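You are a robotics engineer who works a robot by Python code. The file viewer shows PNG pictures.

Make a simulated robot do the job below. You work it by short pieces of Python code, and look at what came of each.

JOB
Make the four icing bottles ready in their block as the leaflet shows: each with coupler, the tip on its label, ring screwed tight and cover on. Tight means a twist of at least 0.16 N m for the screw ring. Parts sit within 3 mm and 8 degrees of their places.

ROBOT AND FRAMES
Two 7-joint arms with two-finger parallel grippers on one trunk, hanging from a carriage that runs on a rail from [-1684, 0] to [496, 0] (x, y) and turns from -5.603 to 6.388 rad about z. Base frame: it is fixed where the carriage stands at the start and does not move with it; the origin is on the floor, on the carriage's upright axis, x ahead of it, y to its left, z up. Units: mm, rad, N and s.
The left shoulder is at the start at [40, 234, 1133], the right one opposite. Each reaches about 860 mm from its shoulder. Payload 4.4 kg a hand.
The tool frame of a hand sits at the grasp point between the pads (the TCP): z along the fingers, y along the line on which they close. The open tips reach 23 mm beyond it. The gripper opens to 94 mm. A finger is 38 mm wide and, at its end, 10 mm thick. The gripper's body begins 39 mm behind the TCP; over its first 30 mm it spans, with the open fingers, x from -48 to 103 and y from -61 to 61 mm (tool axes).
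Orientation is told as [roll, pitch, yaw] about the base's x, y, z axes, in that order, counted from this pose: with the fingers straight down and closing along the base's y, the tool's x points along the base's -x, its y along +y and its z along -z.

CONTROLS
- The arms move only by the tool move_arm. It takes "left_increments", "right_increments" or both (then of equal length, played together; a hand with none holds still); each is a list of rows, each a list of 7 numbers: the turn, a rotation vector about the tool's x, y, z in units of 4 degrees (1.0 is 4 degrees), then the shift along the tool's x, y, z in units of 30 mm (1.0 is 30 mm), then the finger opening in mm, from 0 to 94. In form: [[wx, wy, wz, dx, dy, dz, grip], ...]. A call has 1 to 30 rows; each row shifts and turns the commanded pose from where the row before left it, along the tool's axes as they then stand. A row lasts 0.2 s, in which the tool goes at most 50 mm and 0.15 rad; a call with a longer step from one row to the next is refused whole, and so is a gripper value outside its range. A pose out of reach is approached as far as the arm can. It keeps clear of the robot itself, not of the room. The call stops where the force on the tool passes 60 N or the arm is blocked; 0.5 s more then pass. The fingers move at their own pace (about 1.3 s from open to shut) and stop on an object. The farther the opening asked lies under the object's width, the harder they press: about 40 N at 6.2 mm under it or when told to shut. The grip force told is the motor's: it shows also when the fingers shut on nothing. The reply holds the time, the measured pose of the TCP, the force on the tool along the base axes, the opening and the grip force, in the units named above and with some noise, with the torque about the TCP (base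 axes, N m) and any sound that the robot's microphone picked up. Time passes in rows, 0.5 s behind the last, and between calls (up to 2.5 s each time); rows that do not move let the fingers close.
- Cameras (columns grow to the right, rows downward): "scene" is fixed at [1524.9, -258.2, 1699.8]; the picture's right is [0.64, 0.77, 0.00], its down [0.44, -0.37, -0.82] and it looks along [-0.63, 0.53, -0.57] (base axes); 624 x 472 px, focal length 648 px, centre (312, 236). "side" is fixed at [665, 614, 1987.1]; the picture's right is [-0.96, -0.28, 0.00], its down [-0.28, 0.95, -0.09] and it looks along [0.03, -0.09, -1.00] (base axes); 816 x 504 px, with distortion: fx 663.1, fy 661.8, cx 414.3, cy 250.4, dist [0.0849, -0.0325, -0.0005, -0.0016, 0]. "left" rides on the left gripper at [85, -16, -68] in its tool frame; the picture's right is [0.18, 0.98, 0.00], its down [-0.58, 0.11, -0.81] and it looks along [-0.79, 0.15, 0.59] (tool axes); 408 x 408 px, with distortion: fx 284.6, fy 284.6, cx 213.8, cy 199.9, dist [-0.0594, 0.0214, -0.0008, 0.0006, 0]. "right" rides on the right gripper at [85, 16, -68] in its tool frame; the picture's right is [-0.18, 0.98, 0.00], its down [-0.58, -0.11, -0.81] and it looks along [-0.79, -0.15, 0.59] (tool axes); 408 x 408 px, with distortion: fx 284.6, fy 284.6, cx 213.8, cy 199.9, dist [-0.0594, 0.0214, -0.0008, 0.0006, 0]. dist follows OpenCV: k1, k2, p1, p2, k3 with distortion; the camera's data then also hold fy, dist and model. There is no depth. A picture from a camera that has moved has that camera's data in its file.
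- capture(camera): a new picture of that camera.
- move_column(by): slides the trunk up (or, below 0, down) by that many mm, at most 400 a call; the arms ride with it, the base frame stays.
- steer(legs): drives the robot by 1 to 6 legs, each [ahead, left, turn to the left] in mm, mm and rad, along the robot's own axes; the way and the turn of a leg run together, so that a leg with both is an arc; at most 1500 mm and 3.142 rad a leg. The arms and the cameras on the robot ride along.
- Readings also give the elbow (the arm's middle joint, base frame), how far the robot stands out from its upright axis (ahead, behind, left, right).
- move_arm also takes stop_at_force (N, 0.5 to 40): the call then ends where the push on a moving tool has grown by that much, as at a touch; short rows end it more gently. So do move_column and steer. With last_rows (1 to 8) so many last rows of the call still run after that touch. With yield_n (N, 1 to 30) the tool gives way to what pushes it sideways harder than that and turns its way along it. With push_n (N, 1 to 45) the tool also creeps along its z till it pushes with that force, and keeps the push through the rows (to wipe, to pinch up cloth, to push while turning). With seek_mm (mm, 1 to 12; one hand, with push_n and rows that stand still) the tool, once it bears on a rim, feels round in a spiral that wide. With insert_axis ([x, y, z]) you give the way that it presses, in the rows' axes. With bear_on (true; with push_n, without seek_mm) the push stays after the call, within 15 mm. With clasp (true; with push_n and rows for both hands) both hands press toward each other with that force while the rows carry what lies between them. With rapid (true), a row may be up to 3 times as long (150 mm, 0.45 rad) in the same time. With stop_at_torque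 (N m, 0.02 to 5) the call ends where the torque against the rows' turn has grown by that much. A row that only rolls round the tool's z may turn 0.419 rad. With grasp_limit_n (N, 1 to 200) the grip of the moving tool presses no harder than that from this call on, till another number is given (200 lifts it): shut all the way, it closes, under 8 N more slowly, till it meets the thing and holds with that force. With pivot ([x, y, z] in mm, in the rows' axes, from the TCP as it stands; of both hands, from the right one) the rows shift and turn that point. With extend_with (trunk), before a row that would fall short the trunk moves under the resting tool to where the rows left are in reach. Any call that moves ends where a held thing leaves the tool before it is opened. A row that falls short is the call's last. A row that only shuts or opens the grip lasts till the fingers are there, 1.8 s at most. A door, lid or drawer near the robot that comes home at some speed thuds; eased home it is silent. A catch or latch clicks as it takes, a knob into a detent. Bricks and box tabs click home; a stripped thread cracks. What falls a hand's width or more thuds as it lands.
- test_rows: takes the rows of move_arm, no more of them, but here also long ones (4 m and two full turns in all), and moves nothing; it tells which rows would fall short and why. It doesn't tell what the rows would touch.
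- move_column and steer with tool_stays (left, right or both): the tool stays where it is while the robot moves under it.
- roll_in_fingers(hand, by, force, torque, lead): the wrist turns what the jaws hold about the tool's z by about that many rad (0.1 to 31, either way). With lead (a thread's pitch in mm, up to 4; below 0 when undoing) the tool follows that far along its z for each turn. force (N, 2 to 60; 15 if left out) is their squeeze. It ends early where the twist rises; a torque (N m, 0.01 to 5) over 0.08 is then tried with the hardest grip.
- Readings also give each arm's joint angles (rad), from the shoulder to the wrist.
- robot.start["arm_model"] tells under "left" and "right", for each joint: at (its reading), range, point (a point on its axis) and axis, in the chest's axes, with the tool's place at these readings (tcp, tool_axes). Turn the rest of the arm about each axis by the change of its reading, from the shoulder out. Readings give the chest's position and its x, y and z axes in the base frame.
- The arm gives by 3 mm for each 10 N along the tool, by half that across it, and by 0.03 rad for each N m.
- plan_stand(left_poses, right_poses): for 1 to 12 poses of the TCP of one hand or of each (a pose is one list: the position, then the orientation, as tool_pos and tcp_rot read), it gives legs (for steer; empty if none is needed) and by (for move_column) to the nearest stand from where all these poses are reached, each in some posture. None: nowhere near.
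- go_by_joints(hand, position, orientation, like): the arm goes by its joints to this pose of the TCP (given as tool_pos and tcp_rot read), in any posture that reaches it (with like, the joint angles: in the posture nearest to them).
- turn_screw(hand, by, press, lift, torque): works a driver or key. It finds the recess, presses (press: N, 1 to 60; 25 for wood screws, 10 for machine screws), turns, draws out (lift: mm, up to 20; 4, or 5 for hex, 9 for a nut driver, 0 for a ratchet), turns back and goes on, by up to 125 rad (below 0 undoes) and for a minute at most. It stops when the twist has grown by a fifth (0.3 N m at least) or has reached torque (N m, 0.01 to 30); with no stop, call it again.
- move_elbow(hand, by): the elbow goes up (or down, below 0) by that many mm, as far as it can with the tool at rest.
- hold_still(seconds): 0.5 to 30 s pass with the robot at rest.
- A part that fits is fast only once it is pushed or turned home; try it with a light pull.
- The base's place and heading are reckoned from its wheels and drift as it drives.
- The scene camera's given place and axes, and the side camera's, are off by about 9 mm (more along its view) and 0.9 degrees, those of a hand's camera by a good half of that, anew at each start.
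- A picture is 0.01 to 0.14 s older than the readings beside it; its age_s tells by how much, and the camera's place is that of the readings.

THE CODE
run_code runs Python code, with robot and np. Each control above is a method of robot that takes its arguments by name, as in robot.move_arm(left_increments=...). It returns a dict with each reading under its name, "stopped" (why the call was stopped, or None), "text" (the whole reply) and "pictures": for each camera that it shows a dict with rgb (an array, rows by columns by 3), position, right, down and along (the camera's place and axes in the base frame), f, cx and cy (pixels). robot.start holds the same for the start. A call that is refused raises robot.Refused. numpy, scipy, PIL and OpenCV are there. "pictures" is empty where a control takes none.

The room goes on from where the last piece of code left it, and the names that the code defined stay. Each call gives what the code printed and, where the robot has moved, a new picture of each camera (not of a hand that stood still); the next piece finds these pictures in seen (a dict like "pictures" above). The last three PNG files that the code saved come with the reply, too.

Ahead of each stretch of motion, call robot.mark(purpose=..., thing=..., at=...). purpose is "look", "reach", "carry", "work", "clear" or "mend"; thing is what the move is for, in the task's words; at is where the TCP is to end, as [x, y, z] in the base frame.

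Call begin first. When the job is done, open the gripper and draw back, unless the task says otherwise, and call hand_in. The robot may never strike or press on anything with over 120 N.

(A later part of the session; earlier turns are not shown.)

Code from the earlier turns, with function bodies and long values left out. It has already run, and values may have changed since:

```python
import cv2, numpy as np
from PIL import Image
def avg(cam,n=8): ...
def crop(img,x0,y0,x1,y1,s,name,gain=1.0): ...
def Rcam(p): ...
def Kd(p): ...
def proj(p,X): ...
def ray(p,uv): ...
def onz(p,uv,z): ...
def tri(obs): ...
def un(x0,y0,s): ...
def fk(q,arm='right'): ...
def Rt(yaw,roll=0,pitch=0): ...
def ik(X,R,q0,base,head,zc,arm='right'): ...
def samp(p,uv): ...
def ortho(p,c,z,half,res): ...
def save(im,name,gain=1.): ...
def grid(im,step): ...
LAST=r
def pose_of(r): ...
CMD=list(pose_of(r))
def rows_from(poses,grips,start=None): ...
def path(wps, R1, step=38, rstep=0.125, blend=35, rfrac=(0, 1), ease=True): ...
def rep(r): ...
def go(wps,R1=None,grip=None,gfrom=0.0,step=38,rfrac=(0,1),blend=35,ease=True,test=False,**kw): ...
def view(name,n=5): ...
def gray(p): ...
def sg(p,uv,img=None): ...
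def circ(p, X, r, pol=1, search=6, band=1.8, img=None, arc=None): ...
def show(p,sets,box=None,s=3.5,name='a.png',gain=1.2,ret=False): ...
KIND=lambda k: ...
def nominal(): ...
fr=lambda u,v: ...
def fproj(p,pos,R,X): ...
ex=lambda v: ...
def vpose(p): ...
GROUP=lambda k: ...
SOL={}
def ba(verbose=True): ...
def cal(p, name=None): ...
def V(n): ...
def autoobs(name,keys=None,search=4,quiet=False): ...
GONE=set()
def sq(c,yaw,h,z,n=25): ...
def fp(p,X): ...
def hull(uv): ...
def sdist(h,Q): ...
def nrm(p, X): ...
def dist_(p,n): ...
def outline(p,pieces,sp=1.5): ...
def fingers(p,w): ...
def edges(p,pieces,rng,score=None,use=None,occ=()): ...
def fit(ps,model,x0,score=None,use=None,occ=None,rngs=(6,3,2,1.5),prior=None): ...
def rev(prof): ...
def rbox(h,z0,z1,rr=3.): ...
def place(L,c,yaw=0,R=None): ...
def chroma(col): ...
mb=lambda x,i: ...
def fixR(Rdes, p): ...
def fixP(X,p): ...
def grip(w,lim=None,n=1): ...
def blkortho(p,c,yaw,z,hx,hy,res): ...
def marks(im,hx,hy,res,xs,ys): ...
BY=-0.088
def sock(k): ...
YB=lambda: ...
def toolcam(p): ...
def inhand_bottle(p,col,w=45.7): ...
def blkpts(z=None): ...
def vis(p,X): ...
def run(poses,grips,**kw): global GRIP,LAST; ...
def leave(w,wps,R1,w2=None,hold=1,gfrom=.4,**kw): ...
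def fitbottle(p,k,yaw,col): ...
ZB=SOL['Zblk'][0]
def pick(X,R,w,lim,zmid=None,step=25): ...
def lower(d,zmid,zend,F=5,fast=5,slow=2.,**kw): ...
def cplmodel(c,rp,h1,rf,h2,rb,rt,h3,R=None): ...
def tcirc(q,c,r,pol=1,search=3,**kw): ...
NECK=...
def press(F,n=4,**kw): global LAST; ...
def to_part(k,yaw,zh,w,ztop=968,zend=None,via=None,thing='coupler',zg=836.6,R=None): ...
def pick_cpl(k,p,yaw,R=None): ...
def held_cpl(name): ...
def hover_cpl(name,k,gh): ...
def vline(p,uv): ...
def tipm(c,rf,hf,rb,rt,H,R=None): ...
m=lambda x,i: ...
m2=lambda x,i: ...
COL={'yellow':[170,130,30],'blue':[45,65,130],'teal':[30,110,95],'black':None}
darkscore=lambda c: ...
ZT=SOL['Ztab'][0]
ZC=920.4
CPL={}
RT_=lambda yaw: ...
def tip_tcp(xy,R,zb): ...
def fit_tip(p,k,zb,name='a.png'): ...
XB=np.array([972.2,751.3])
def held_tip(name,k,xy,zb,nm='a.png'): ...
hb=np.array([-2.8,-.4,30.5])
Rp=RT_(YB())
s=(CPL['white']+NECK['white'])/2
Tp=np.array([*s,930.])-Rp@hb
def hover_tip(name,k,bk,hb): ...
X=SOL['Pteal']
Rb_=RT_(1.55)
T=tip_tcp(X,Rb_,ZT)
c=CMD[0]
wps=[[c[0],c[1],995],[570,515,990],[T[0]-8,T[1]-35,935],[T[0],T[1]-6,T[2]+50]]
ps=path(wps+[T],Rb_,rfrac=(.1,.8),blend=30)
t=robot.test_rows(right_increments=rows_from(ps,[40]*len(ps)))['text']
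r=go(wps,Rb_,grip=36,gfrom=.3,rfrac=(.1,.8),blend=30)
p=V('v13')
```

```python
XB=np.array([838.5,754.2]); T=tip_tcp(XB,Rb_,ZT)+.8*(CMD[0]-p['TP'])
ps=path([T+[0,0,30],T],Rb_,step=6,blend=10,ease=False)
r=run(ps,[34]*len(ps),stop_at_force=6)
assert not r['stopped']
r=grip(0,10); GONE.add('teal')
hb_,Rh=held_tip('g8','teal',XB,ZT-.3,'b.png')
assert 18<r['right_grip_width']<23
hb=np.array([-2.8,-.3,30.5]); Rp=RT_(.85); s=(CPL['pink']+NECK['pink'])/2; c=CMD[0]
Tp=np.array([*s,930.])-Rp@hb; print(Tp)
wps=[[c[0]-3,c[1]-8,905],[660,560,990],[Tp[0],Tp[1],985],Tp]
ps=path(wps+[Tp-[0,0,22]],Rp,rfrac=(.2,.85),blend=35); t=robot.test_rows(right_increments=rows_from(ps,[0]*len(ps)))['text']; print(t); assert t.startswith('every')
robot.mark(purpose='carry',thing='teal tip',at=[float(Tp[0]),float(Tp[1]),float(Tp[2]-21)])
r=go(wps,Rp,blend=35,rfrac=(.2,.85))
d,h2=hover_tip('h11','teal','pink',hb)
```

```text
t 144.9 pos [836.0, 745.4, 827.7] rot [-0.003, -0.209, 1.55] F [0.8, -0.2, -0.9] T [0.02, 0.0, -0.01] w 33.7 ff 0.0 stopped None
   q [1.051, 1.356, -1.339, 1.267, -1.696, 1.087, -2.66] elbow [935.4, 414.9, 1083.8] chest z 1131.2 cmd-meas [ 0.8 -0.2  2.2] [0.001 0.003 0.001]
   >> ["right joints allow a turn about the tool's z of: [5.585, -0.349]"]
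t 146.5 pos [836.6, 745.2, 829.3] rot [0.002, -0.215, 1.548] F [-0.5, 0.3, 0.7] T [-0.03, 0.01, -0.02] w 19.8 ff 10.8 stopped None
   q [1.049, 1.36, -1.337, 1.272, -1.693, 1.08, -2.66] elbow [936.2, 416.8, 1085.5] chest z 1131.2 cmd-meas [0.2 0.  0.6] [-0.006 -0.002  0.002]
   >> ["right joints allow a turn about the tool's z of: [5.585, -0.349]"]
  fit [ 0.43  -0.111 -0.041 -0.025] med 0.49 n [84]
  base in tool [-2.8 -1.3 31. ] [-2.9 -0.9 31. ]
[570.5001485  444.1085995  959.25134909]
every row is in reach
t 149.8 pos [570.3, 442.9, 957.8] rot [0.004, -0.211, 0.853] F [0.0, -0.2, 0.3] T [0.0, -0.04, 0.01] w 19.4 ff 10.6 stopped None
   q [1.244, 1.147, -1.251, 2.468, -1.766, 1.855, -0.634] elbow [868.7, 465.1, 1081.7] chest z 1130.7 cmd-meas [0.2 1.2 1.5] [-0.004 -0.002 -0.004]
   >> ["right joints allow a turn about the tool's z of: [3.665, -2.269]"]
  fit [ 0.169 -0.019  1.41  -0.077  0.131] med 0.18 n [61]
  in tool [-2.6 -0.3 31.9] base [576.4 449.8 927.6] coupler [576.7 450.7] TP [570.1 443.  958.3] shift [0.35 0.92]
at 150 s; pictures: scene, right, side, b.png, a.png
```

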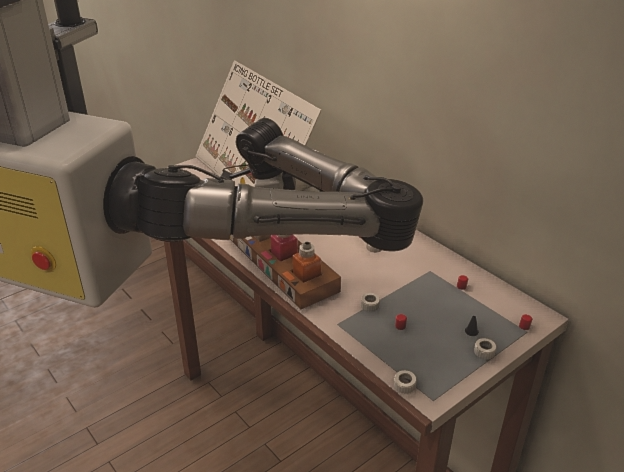

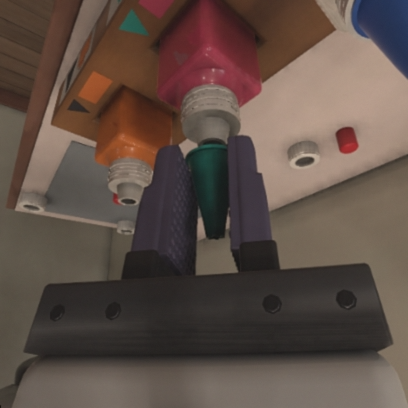

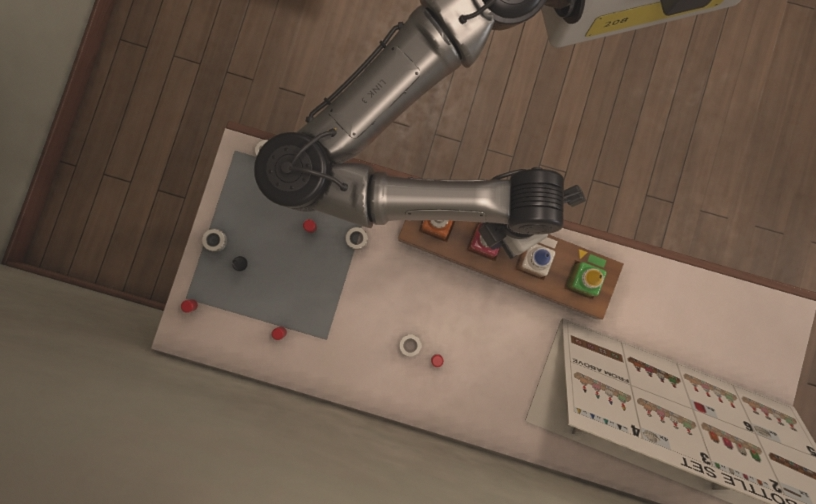

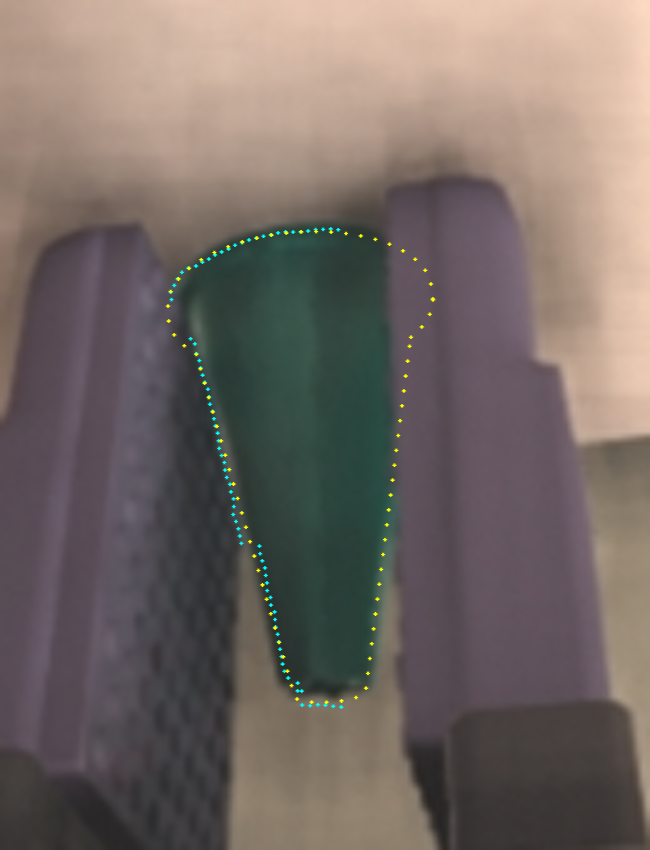

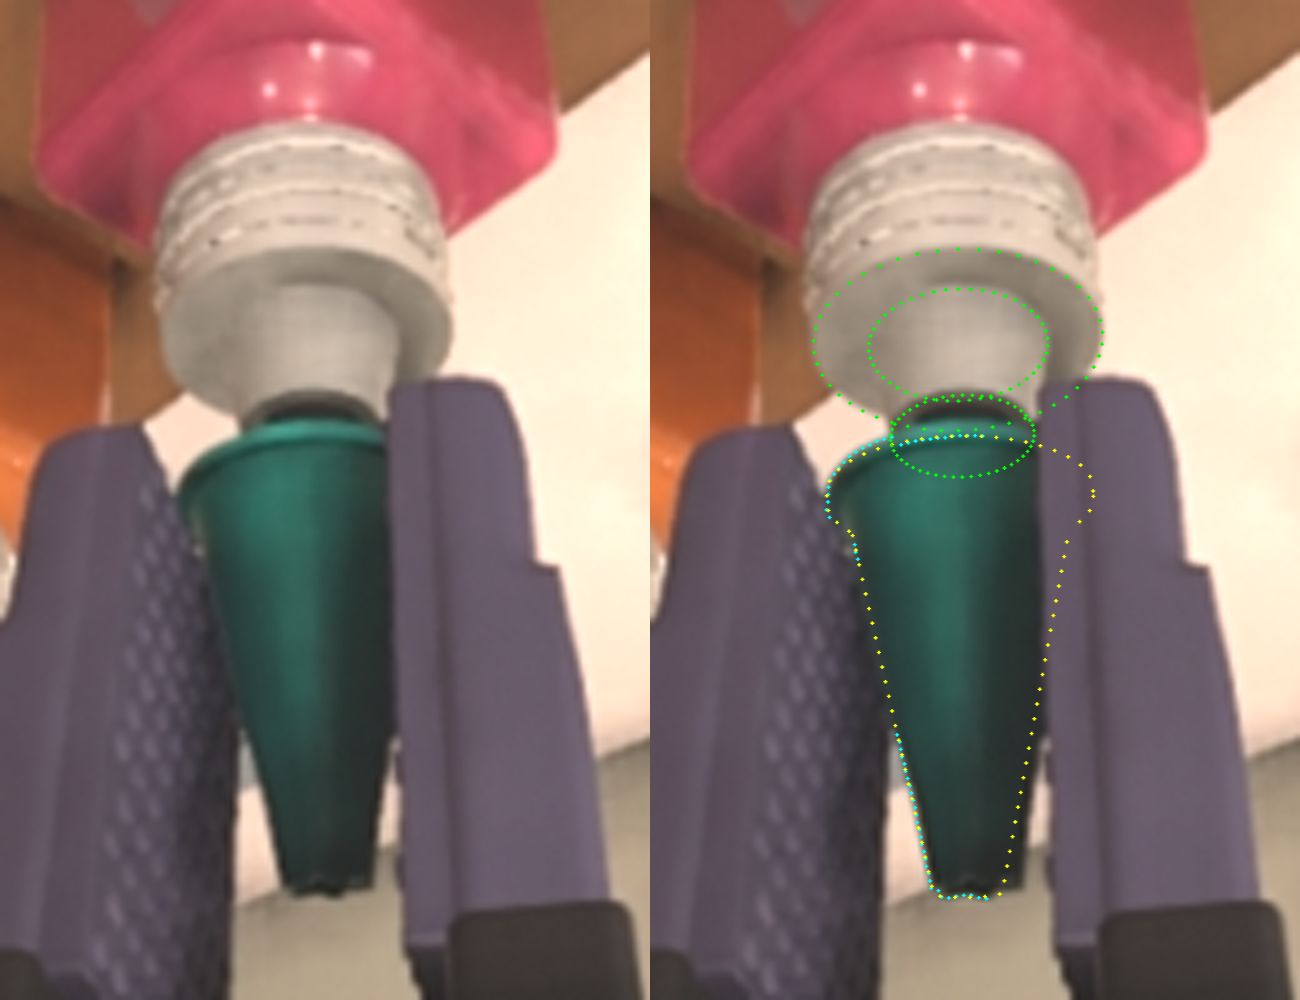

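```python
CMD[0][2]=958.2
r=lower([.3,.7],942,933,F=4,fast=4,slow=1.5)
assert r['stopped'] and r['right_tool_pos'][2]<941
robot.mark(purpose='clear',thing='teal tip',at=[570,444,990])
r=grip(40)
p=view('i11'); show(p,[],(150,80,280,270),4.5,'b.png',gain=1.5)
r=to_part('black',1.1,882,38,via=[[700,500,990]],ztop=995,zend=930,thing='black tip',zg=829)
p=view('v14'); E=autoobs('v14'); ba(False); p=V('v14'); ZT=SOL['Ztab'][0]; x=fit_tip(p,'black',ZT+.4); print(p['TP'],CMD[0],SOL['Pblack'],ZT)
```

```text
t 152.1 pos [571.5, 445.2, 938.0] rot [0.004, -0.21, 0.853] F [-0.2, -0.5, 1.1] T [0.04, -0.03, -0.03] w 19.4 ff 10.6 stopped stopped in row 9 (right hand): the force on the tool changed by as much as was asked; the commanded pose now lies on the row's line, as far along as the tool got
   q [1.199, 1.152, -1.278, 2.461, -1.831, 1.822, -0.642] elbow [876.3, 463.5, 1071.7] chest z 1130.6 cmd-meas [-0.8 -0.8  0. ] [-0.002 -0.002 -0.003]
   >> ["right joints allow a turn about the tool's z of: [3.665, -2.269]", "stopped in row 9 (right hand): the force on the tool changed by as much as was asked; the commanded pose now lies on the row's line, as far along as the tool got"]
t 152.8 pos [571.5, 445.2, 937.9] rot [0.004, -0.21, 0.853] F [-0.3, 0.2, -0.4] T [-0.02, 0.0, 0.03] w 39.7 ff 0.1 stopped None
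   q [1.199, 1.152, -1.278, 2.461, -1.831, 1.822, -0.644] elbow [876.3, 463.5, 1071.7] chest z 1130.7 cmd-meas [-0.8 -0.8  0.1] [-0.002 -0.002 -0.003]
   >> ["right joints allow a turn about the tool's z of: [3.665, -2.269]"]
t 156.7 pos [984.2, 608.5, 883.0] rot [-0.001, 0.001, 1.098] F [0.4, 0.1, 0.2] T [0.01, 0.01, 0.01] w 39.7 ff 0.0 stopped None
   q [1.143, 1.772, -1.511, 1.473, -1.449, 1.223, -2.47] elbow [1014.8, 303.1, 1151.1] chest z 1132.0 cmd-meas [-0.1  0.3 -1. ] [0.001 0.    0.002]
   >> ["right joints allow a turn about the tool's z of: [5.411, -0.524]"]
  ring4 ok d [ 0.8 -0.1] r 12.28 res 0.04 54
  fit [985.084 609.746  11.508   3.296  39.841] med 0.28 n [122]
[984.4794876  608.86742287 882.97345867] [984.14255552 608.69747741 882.3       ] [984.22445711 608.73417289 840.3710118 ] 799.8918358963264
at 157 s; pictures: scene, right, side, b.png, a.png
```

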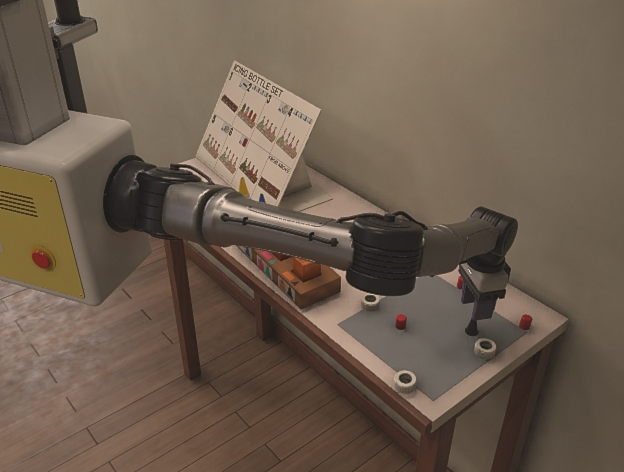

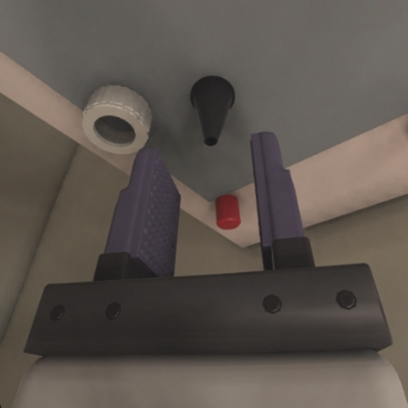

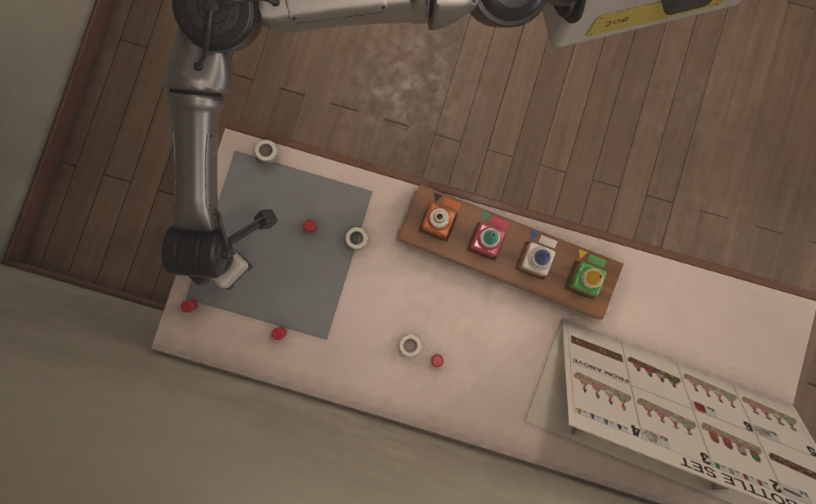

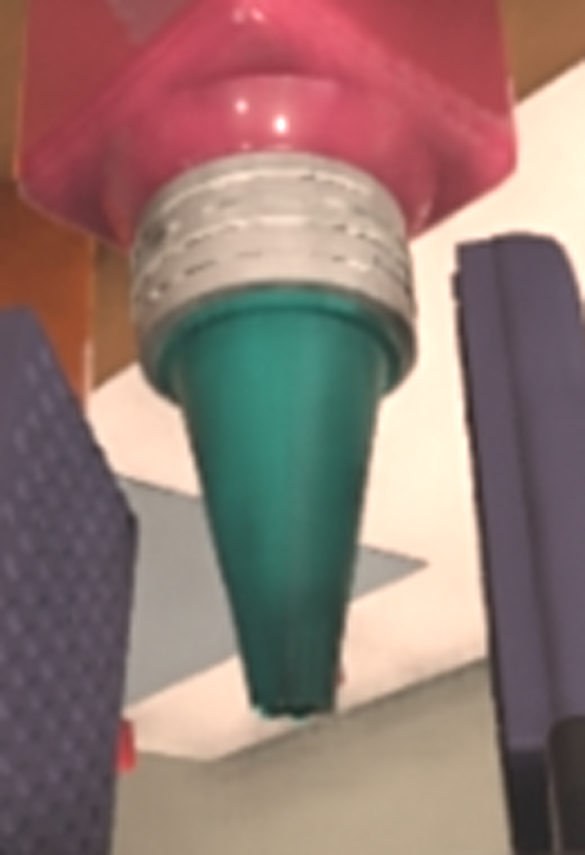

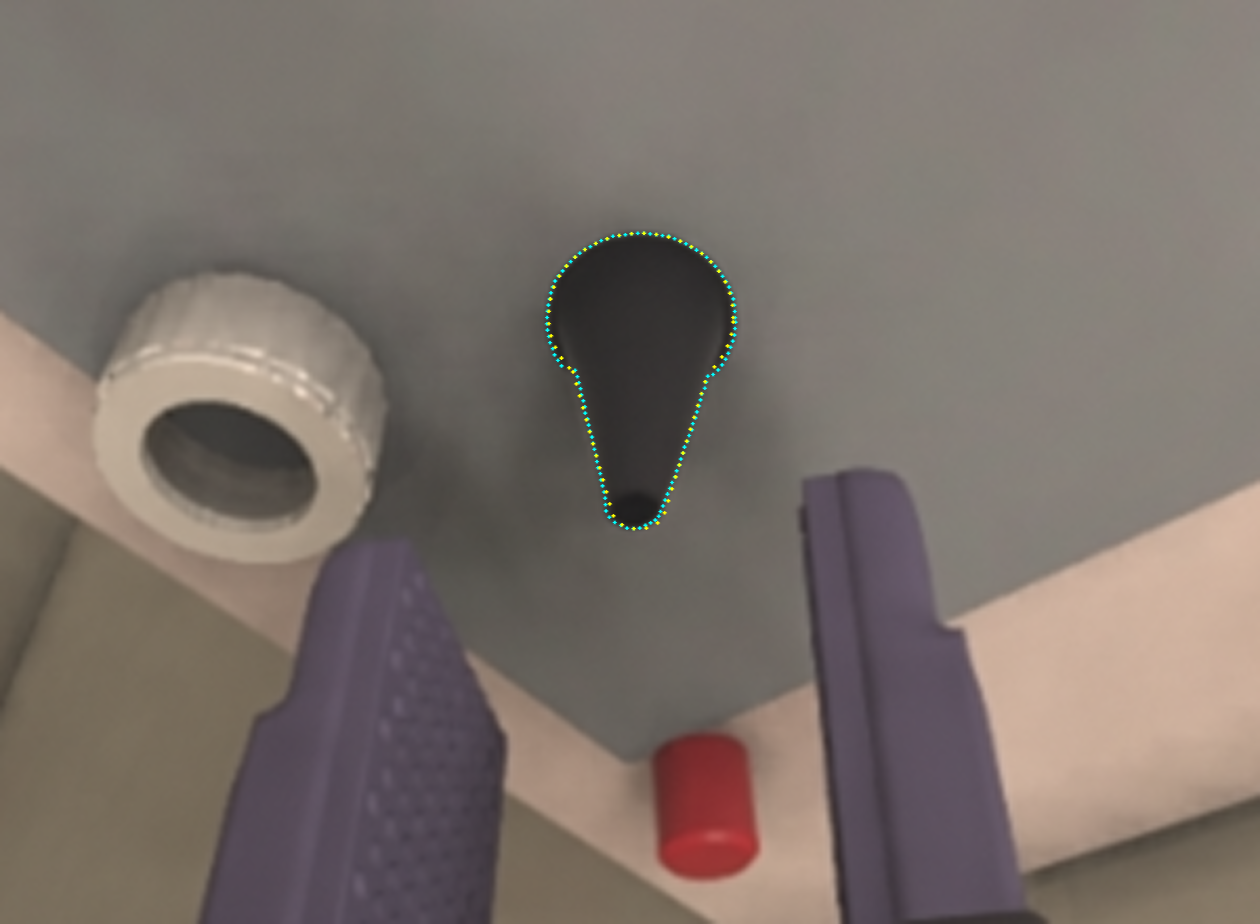

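```python
off=CMD[0]-p['TP']; XB=np.array([984.8,609.3])
r=pick([XB[0]+off[0],XB[1]+off[1],829.6+off[2]*.5],Rt(1.1),32,10,step=16); GONE.add('black')
hb,Rh=held_tip('g9','black',XB,ZT+.4,'b.png')
assert 18<r['right_grip_width']<23.5
hb=np.array([np.clip(hb[0],-1.5,1.5),-.2,hb[2]]); Rp=Rt(YB()); s=(CPL['orange']+NECK['orange'])/2; c=CMD[0]
Tp=np.array([*s,930.])-Rp@hb
robot.mark(purpose='carry',thing='black tip',at=[float(Tp[0]),float(Tp[1]),float(Tp[2]-21)])
r=go([[c[0]-2,c[1]-2,905],[770,497,978],[Tp[0],Tp[1],978],Tp],Rp,blend=35,rfrac=(.15,.9))
d,h2=hover_tip('h12','black','orange',hb)
```

```text
t 160.2 pos [986.1, 610.4, 828.8] rot [-0.003, 0.001, 1.102] F [0.6, 0.0, -0.1] T [-0.01, -0.06, 0.0] w 20.5 ff 10.7 stopped None
   q [1.082, 1.71, -1.6, 1.414, -1.412, 1.079, -2.492] elbow [1004.2, 319.0, 1140.5] chest z 1132.0 cmd-meas [-1.6 -1.3  0.5] [ 0.002  0.002 -0.002]
   >> ["right joints allow a turn about the tool's z of: [5.411, -0.524]"]
  fit [ 1.05  -0.226 -0.003  0.038] med 0.17 n [95]
  base in tool [ 0.1 -0.2 28.8] [ 0.4  0.8 28.8]
t 163.3 pos [667.0, 443.4, 957.5] rot [0.001, -0.004, 1.482] F [0.1, -0.3, -0.3] T [0.0, -0.01, -0.01] w 20.5 ff 11.0 stopped None
   q [1.148, 1.585, -1.197, 2.477, -1.611, 1.536, -1.641] elbow [984.0, 360.9, 1134.3] chest z 1131.9 cmd-meas [-0.7 -0.3  1.3] [-0.004 -0.001  0.001]
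   >> ["right joints allow a turn about the tool's z of: [4.538, -1.222]"]
  fit [-0.188  0.007 -0.121  0.006  0.032] med 0.21 n [53]
  in tool [-0.1 -0.2 28.7] base [667.2 443.1 928.9] coupler [666.4 442.9] TP [667.  443.  957.6] shift [-0.78 -0.23]
at 163 s; pictures: scene, right, side, b.png, a.png
```

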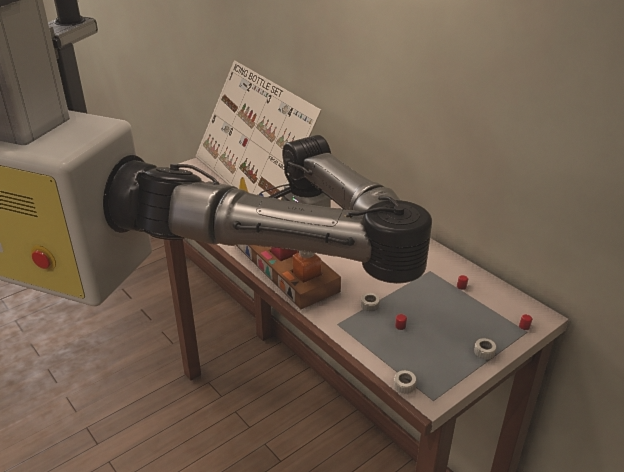

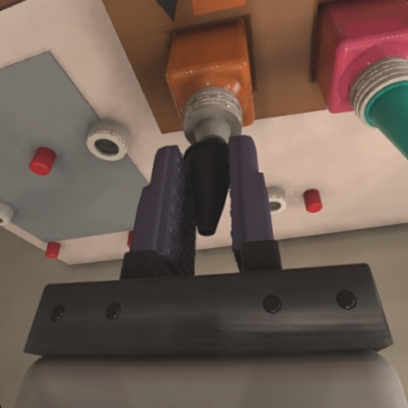

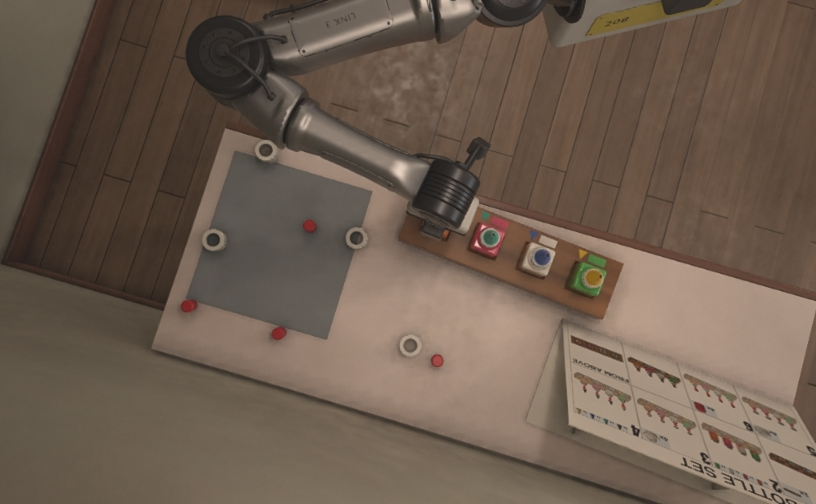

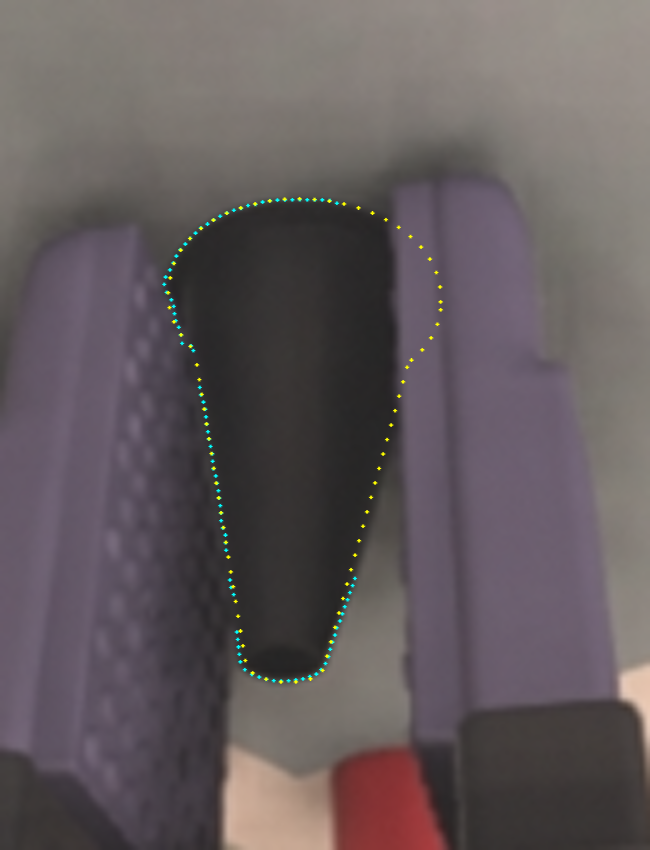

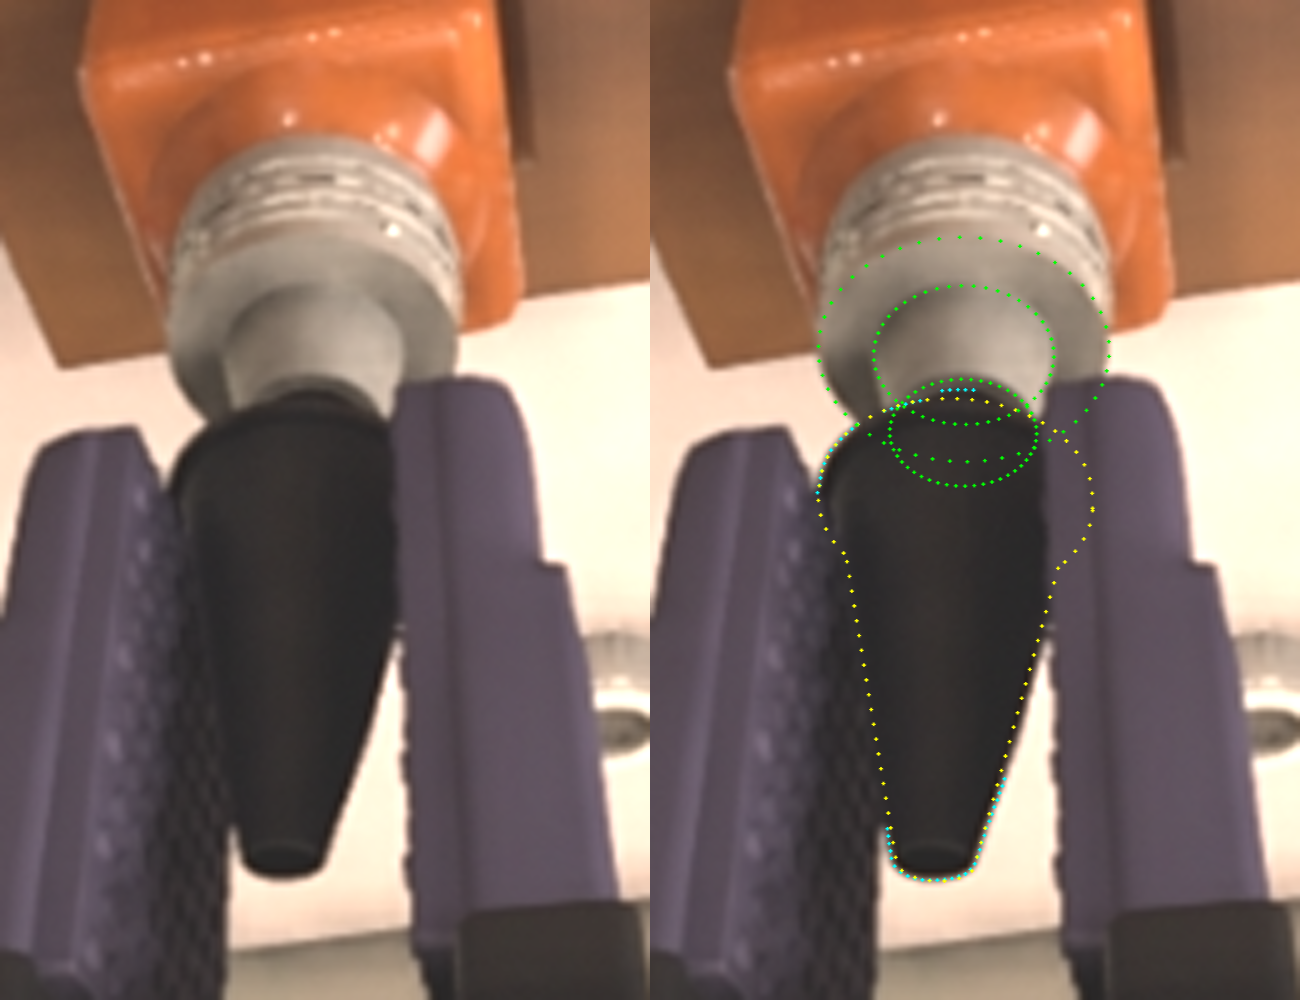

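```python
CMD[0][2]=957.6
r=lower([-.8,-.2],941,932,F=4,fast=4,slow=1.5)
assert r['stopped'] and r['right_tool_pos'][2]<940
robot.mark(purpose='clear',thing='black tip',at=[666,443,990])
r=grip(44)
p=view('i12'); show(p,[],(150,80,280,270),4.5,'b.png',gain=1.5)
def unwrap(p,c,rr,z0,z1,a0,span=1.2,res=.08):
    a=a0+np.arange(-span,span,res/rr); z=np.arange(z1,z0,-res); AA,ZZ=np.meshgrid(a,z)
    W=np.c_[c[0]+rr*np.cos(AA.ravel()),c[1]+rr*np.sin(AA.ravel()),ZZ.ravel()]
    im=samp(p,fp(p,W)).reshape(len(z),len(a),3)
    for zz in range(int(z0)+1,int(z1)):
        im[int((z1-zz)/res),:(25 if zz%5==0 else 10)]=(0,255,255)
    return im
ims=[]
for n,k in[('i10','white'),('i11','pink'),('i12','orange'),('h10','white'),('h11','pink'),('i9','green')]:
    p=V(n); c=(CPL[k]+NECK[k])/2; d=p['position'][:2]-c; ims.append(unwrap(p,c,15.8,885,915,np.arctan2(d[1],d[0])))
save(np.vstack([np.hstack(ims[:3]),np.hstack(ims[3:])]),'a.png',1.3)
```

```text
t 166.1 pos [665.7, 442.6, 935.4] rot [0.001, -0.004, 1.482] F [0.3, 0.4, 0.4] T [0.0, 0.05, 0.02] w 20.5 ff 11.0 stopped stopped in row 11 (right hand): the force on the tool changed by as much as was asked; the commanded pose now lies on the row's line, as far along as the tool got
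   q [1.101, 1.578, -1.234, 2.47, -1.677, 1.485, -1.637] elbow [984.3, 361.4, 1127.8] chest z 1131.9 cmd-meas [-0.   0.4  0. ] [-0.003 -0.001  0.001]
   >> ["right joints allow a turn about the tool's z of: [4.538, -1.222]", "stopped in row 11 (right hand): the force on the tool changed by as much as was asked; the commanded pose now lies on the row's line, as far along as the tool got"]
t 167.1 pos [665.7, 442.6, 935.3] rot [0.001, -0.004, 1.482] F [0.1, 0.0, -0.1] T [0.0, -0.03, -0.02] w 43.7 ff 0.0 stopped None
   q [1.1, 1.578, -1.234, 2.47, -1.677, 1.485, -1.637] elbow [984.3, 361.4, 1127.8] chest z 1131.9 cmd-meas [-0.   0.4  0.1] [-0.003 -0.001  0.001]
   >> ["right joints allow a turn about the tool's z of: [4.538, -1.222]"]
at 167 s; pictures: scene, right, side, b.png, a.png
```

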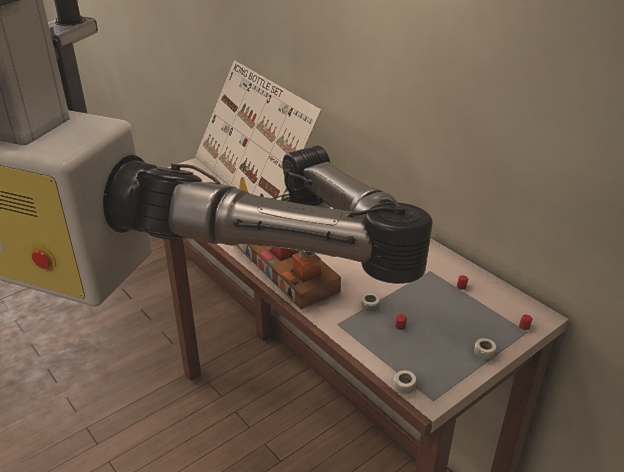

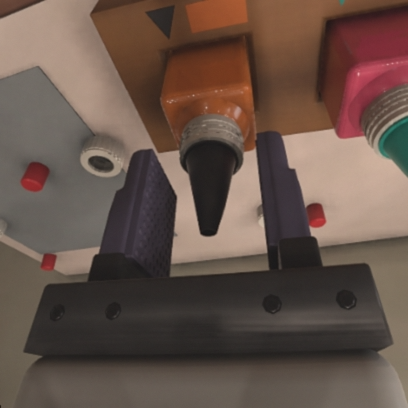

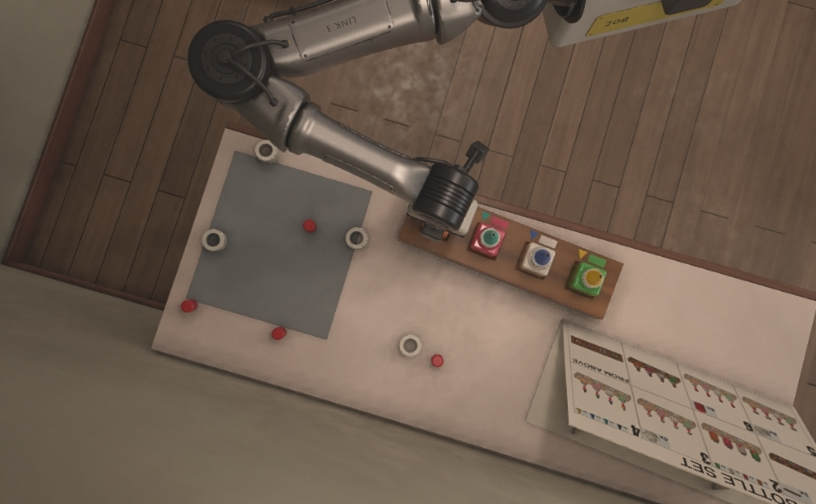

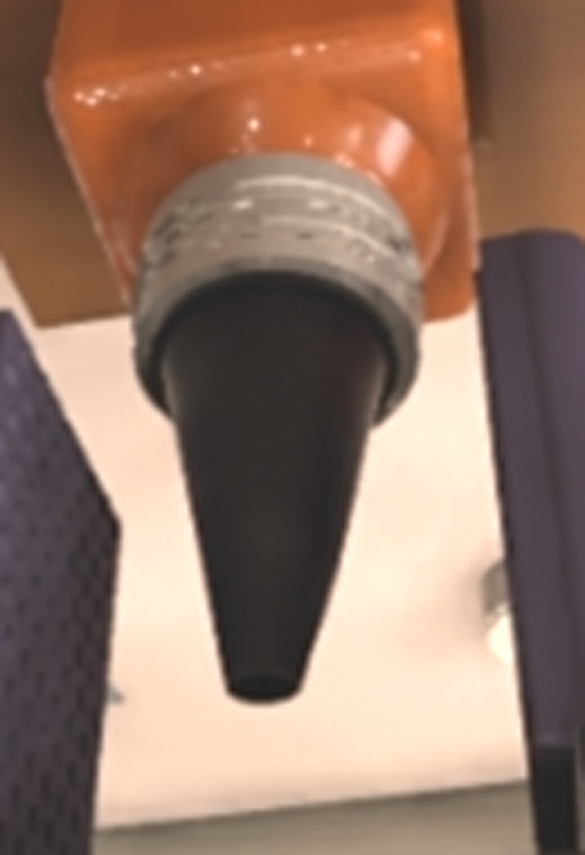

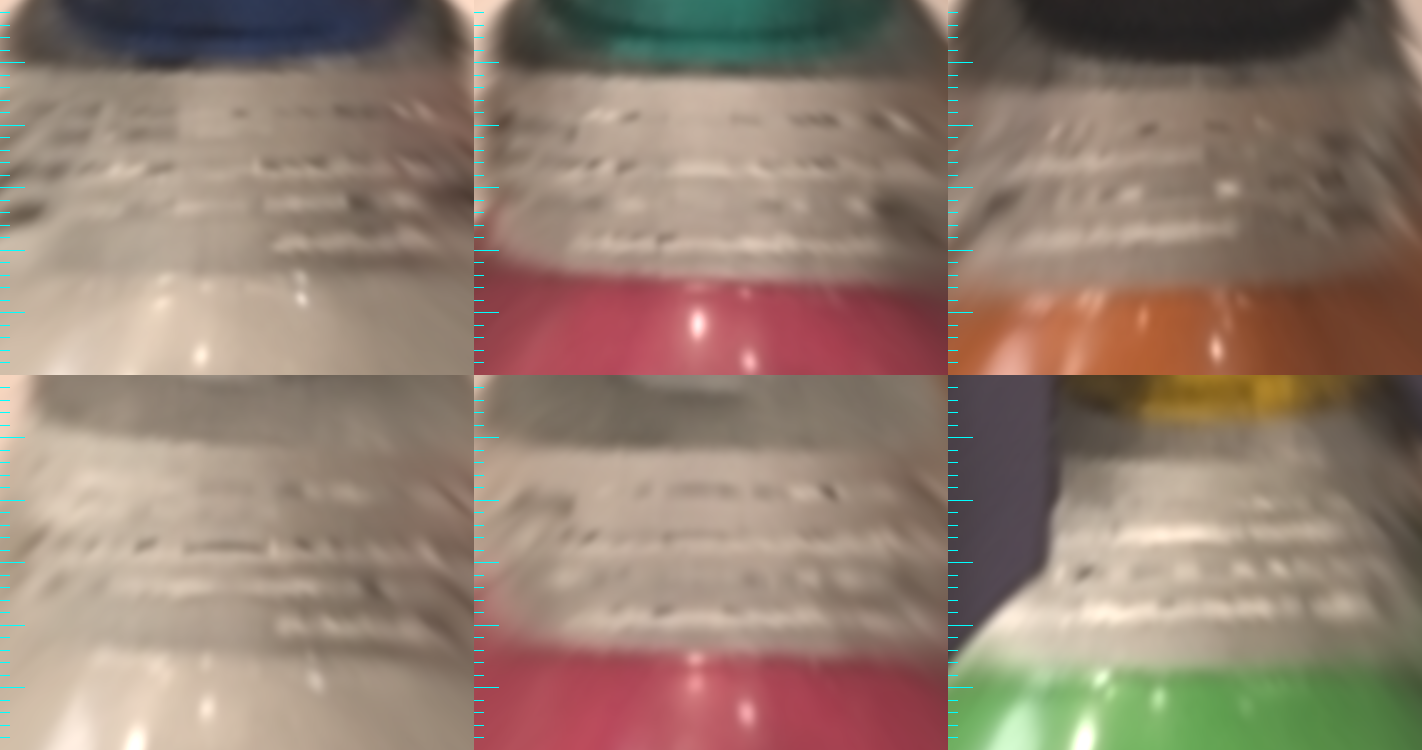

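```python
r=to_part('ring2',YB(),872,58,via=[[770,495,985]],ztop=992,zend=935,thing='screw ring',zg=830)
def ringm(c,ro,H,R=None): return [place(rev([(ro,0),(ro,H-1),(ro-1,H)]),c,R=R)]
def see_ring(name,k):
    p=view(name); E=autoobs(name); ba(False); p=V(name); X=SOL['P'+k]
    g=circ(p,X,12.25,search=2); print('  hole',np.round(g['X'],2),round(g['r'],2),'BA',np.round(X,1),'TP',np.round(p['TP'],1),'CMD',np.round(CMD[0],1))
    zt=SOL['Ztab'][0]
    show(p,[g['E'],fp(p,place(rev([(20.5,zt),(20.5,X[2]-1)]),[*g['X'][:2],0]))],(100,20,330,220),5,gain=1.3); return p,g
p,g=see_ring('v15','ring2')
```

```text
t 169.1 pos [797.7, 506.6, 872.8] rot [0.002, -0.004, 1.482] F [-0.3, -0.6, 0.0] T [0.0, -0.01, -0.02] w 57.9 ff 0.0 stopped None
   q [1.04, 1.789, -1.452, 2.152, -1.705, 1.175, -2.138] elbow [1013.1, 298.8, 1163.8] chest z 1135.0 cmd-meas [-0.3  0.8 -0.8] [-0.004 -0.002  0.001]
   >> ["right joints allow a turn about the tool's z of: [5.061, -0.873]"]
  ring2 ok d [0.2 0.6] r 12.29 res 0.04 56
  hole [797.44 507.49 820.42] 12.26 BA [797.4 507.4 820.4] TP [797.2 506.1 873.5] CMD [797.5 507.2 872.2]
at 169 s; pictures: scene, right, side, a.png
```

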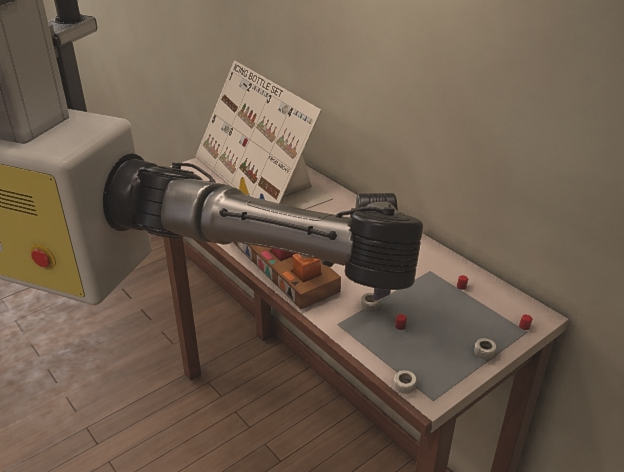

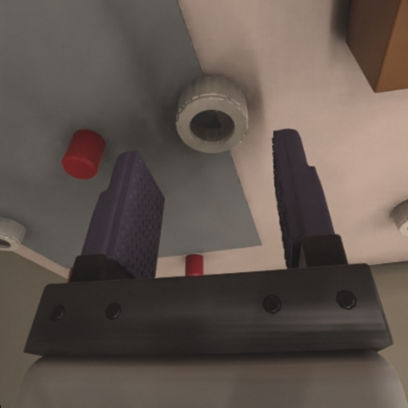

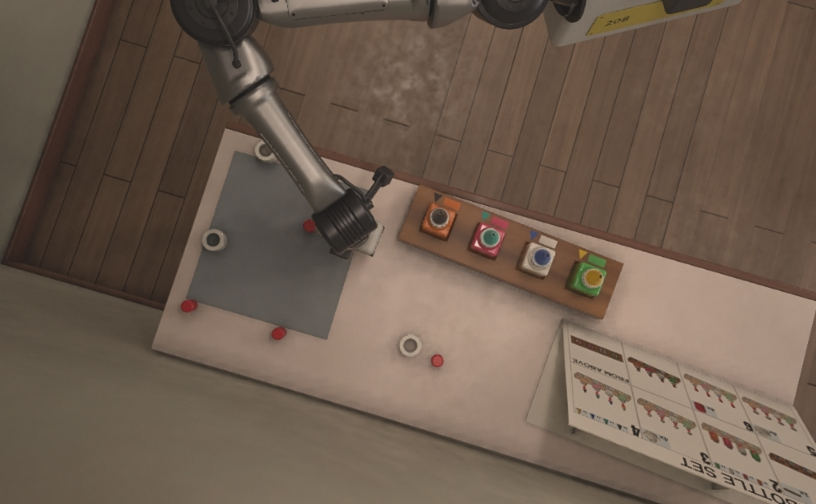

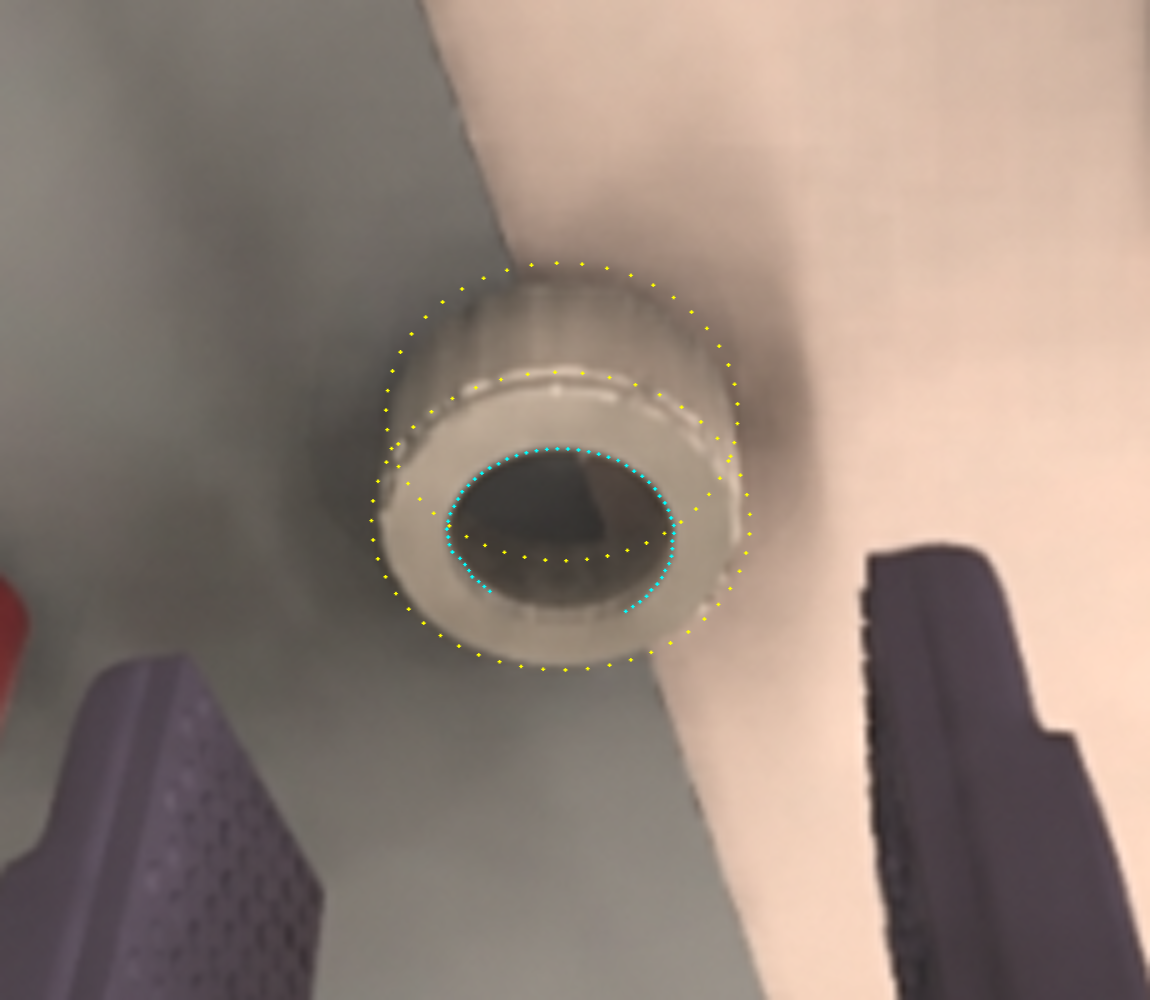

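```python
def pick_ring(k,p,g,yaw,name,w=54):
    off=CMD[0]-p['TP']; X=g['X']
    r=pick([X[0]+off[0]*.8,X[1]+off[1]*.8,X[2]+9.2+off[2]*.5],Rt(yaw),w,14,step=16); GONE.add(k)
    assert 38<r['right_grip_width']<42
    v=view(name); q=toolcam(v); zt=cal(v)['TP'][2]-X[2]
    h=circ(q,np.array([0,0,zt]),12.25,search=3); print('  held hole',np.round(h['X'],2),round(h['r'],2),round(h['res'],2),h['n'])
    show(q,[h['E']],(130,100,290,260),5,'b.png',gain=1.6); return h
def carry_ring(bk,h,via,yaw):
    s=(CPL[bk]+NECK[bk])/2; Rp=Rt(yaw); c=CMD[0]; T=np.r_[s,0]-Rp@np.r_[h['X'][:2],0]
    robot.mark(purpose='carry',thing='screw ring',at=[float(T[0]),float(T[1]),930.])
    wps=[[c[0],c[1],c[2]+90]]+via+[[T[0],T[1],1000],[T[0],T[1],975]]
    ps=path(wps,Rp,rfrac=(.1,.85),blend=22); ps+=[(np.array([T[0],T[1],z]),Rp) for z in(966,957,950,946)]
    t=robot.test_rows(right_increments=rows_from(ps,[0]*len(ps)))['text']; assert t.startswith('every'),t
    return run(ps,[0]*len(ps))
def hover_ring(name,bk,h):
    p=view(name); q=toolcam(p); p=cal(p); c=(CPL[bk]+NECK[bk])/2
    Bw=p['TP']+p['TR']@(h['X']+[0,0,19])
    col={'orange':[200,100,45],'pink':[200,60,85],'green':[70,140,60],'white':None}[bk]
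    m=lambda x,i:[place(rbox(22.8,0,75,4.9),[x[0],x[1],810.3],BY+x[2]),place(rev([(16.5,70),(16.5,96)]),[x[0],x[1],810.3])]
    occ=[[place(rev([(21,0),(21,20)]),Bw),place(rbox(60,-60,0,1),[*c,ZB+14],BY)[:0]][:1]+fingers(p,40)]
    def edges_top(x):
        Q=edges(p,m(x,0),3,None if col is None else chroma(col),[0],occ[0]); return Q
    mod=np.vstack([place(rev([(15.8,893)]),[*c,0]),dist_(p,outline(p,m([*c,0],0),4)[0]) [:0,:0].reshape(0,3)])
    print('  ring bottom',np.round(Bw,1),'neck',np.round(c,1),'TP',np.round(p['TP'],1),'shift',np.round(c-Bw[:2],2))
    sets=[fp(q,place(rev([(12.25,0),(20,19)]),h['X'])),fp(p,mod),dist_(p,outline(p,m([*c,0],0),4)[0])]
    Image.fromarray(np.hstack([show(p,[],(140,50,290,260),4.8,gain=1.6,ret=True),show(p,sets,(140,50,290,260),4.8,gain=1.6,ret=True)])).save('a.png')
    return c-Bw[:2]
h=pick_ring('ring2',p,g,YB(),'g10')
r=carry_ring('orange',h,[[760,490,1000]],YB())
d=hover_ring('h13','orange',h)
```

```text
t 172.0 pos [798.3, 507.6, 829.0] rot [-0.001, -0.002, 1.482] F [-0.1, 0.3, 0.0] T [-0.01, 0.0, 0.02] w 37.8 ff 11.7 stopped None
   q [0.979, 1.731, -1.513, 2.1, -1.775, 1.072, -2.112] elbow [1007.9, 314.2, 1152.6] chest z 1134.9 cmd-meas [-0.6  0.7  0. ] [-0.002  0.001  0.001]
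   >> ["right joints allow a turn about the tool's z of: [5.061, -0.873]"]
Traceback (most recent call last):
  File "code61", line 29, in <module>
    h=pick_ring('ring2',p,g,YB(),'g10')
  File "code61", line 5, in pick_ring
    assert 38<r['right_grip_width']<42
           ^^^^^^^^^^^^^^^^^^^^^^^^^^^
AssertionError
at 172 s; pictures: scene, right, side
```

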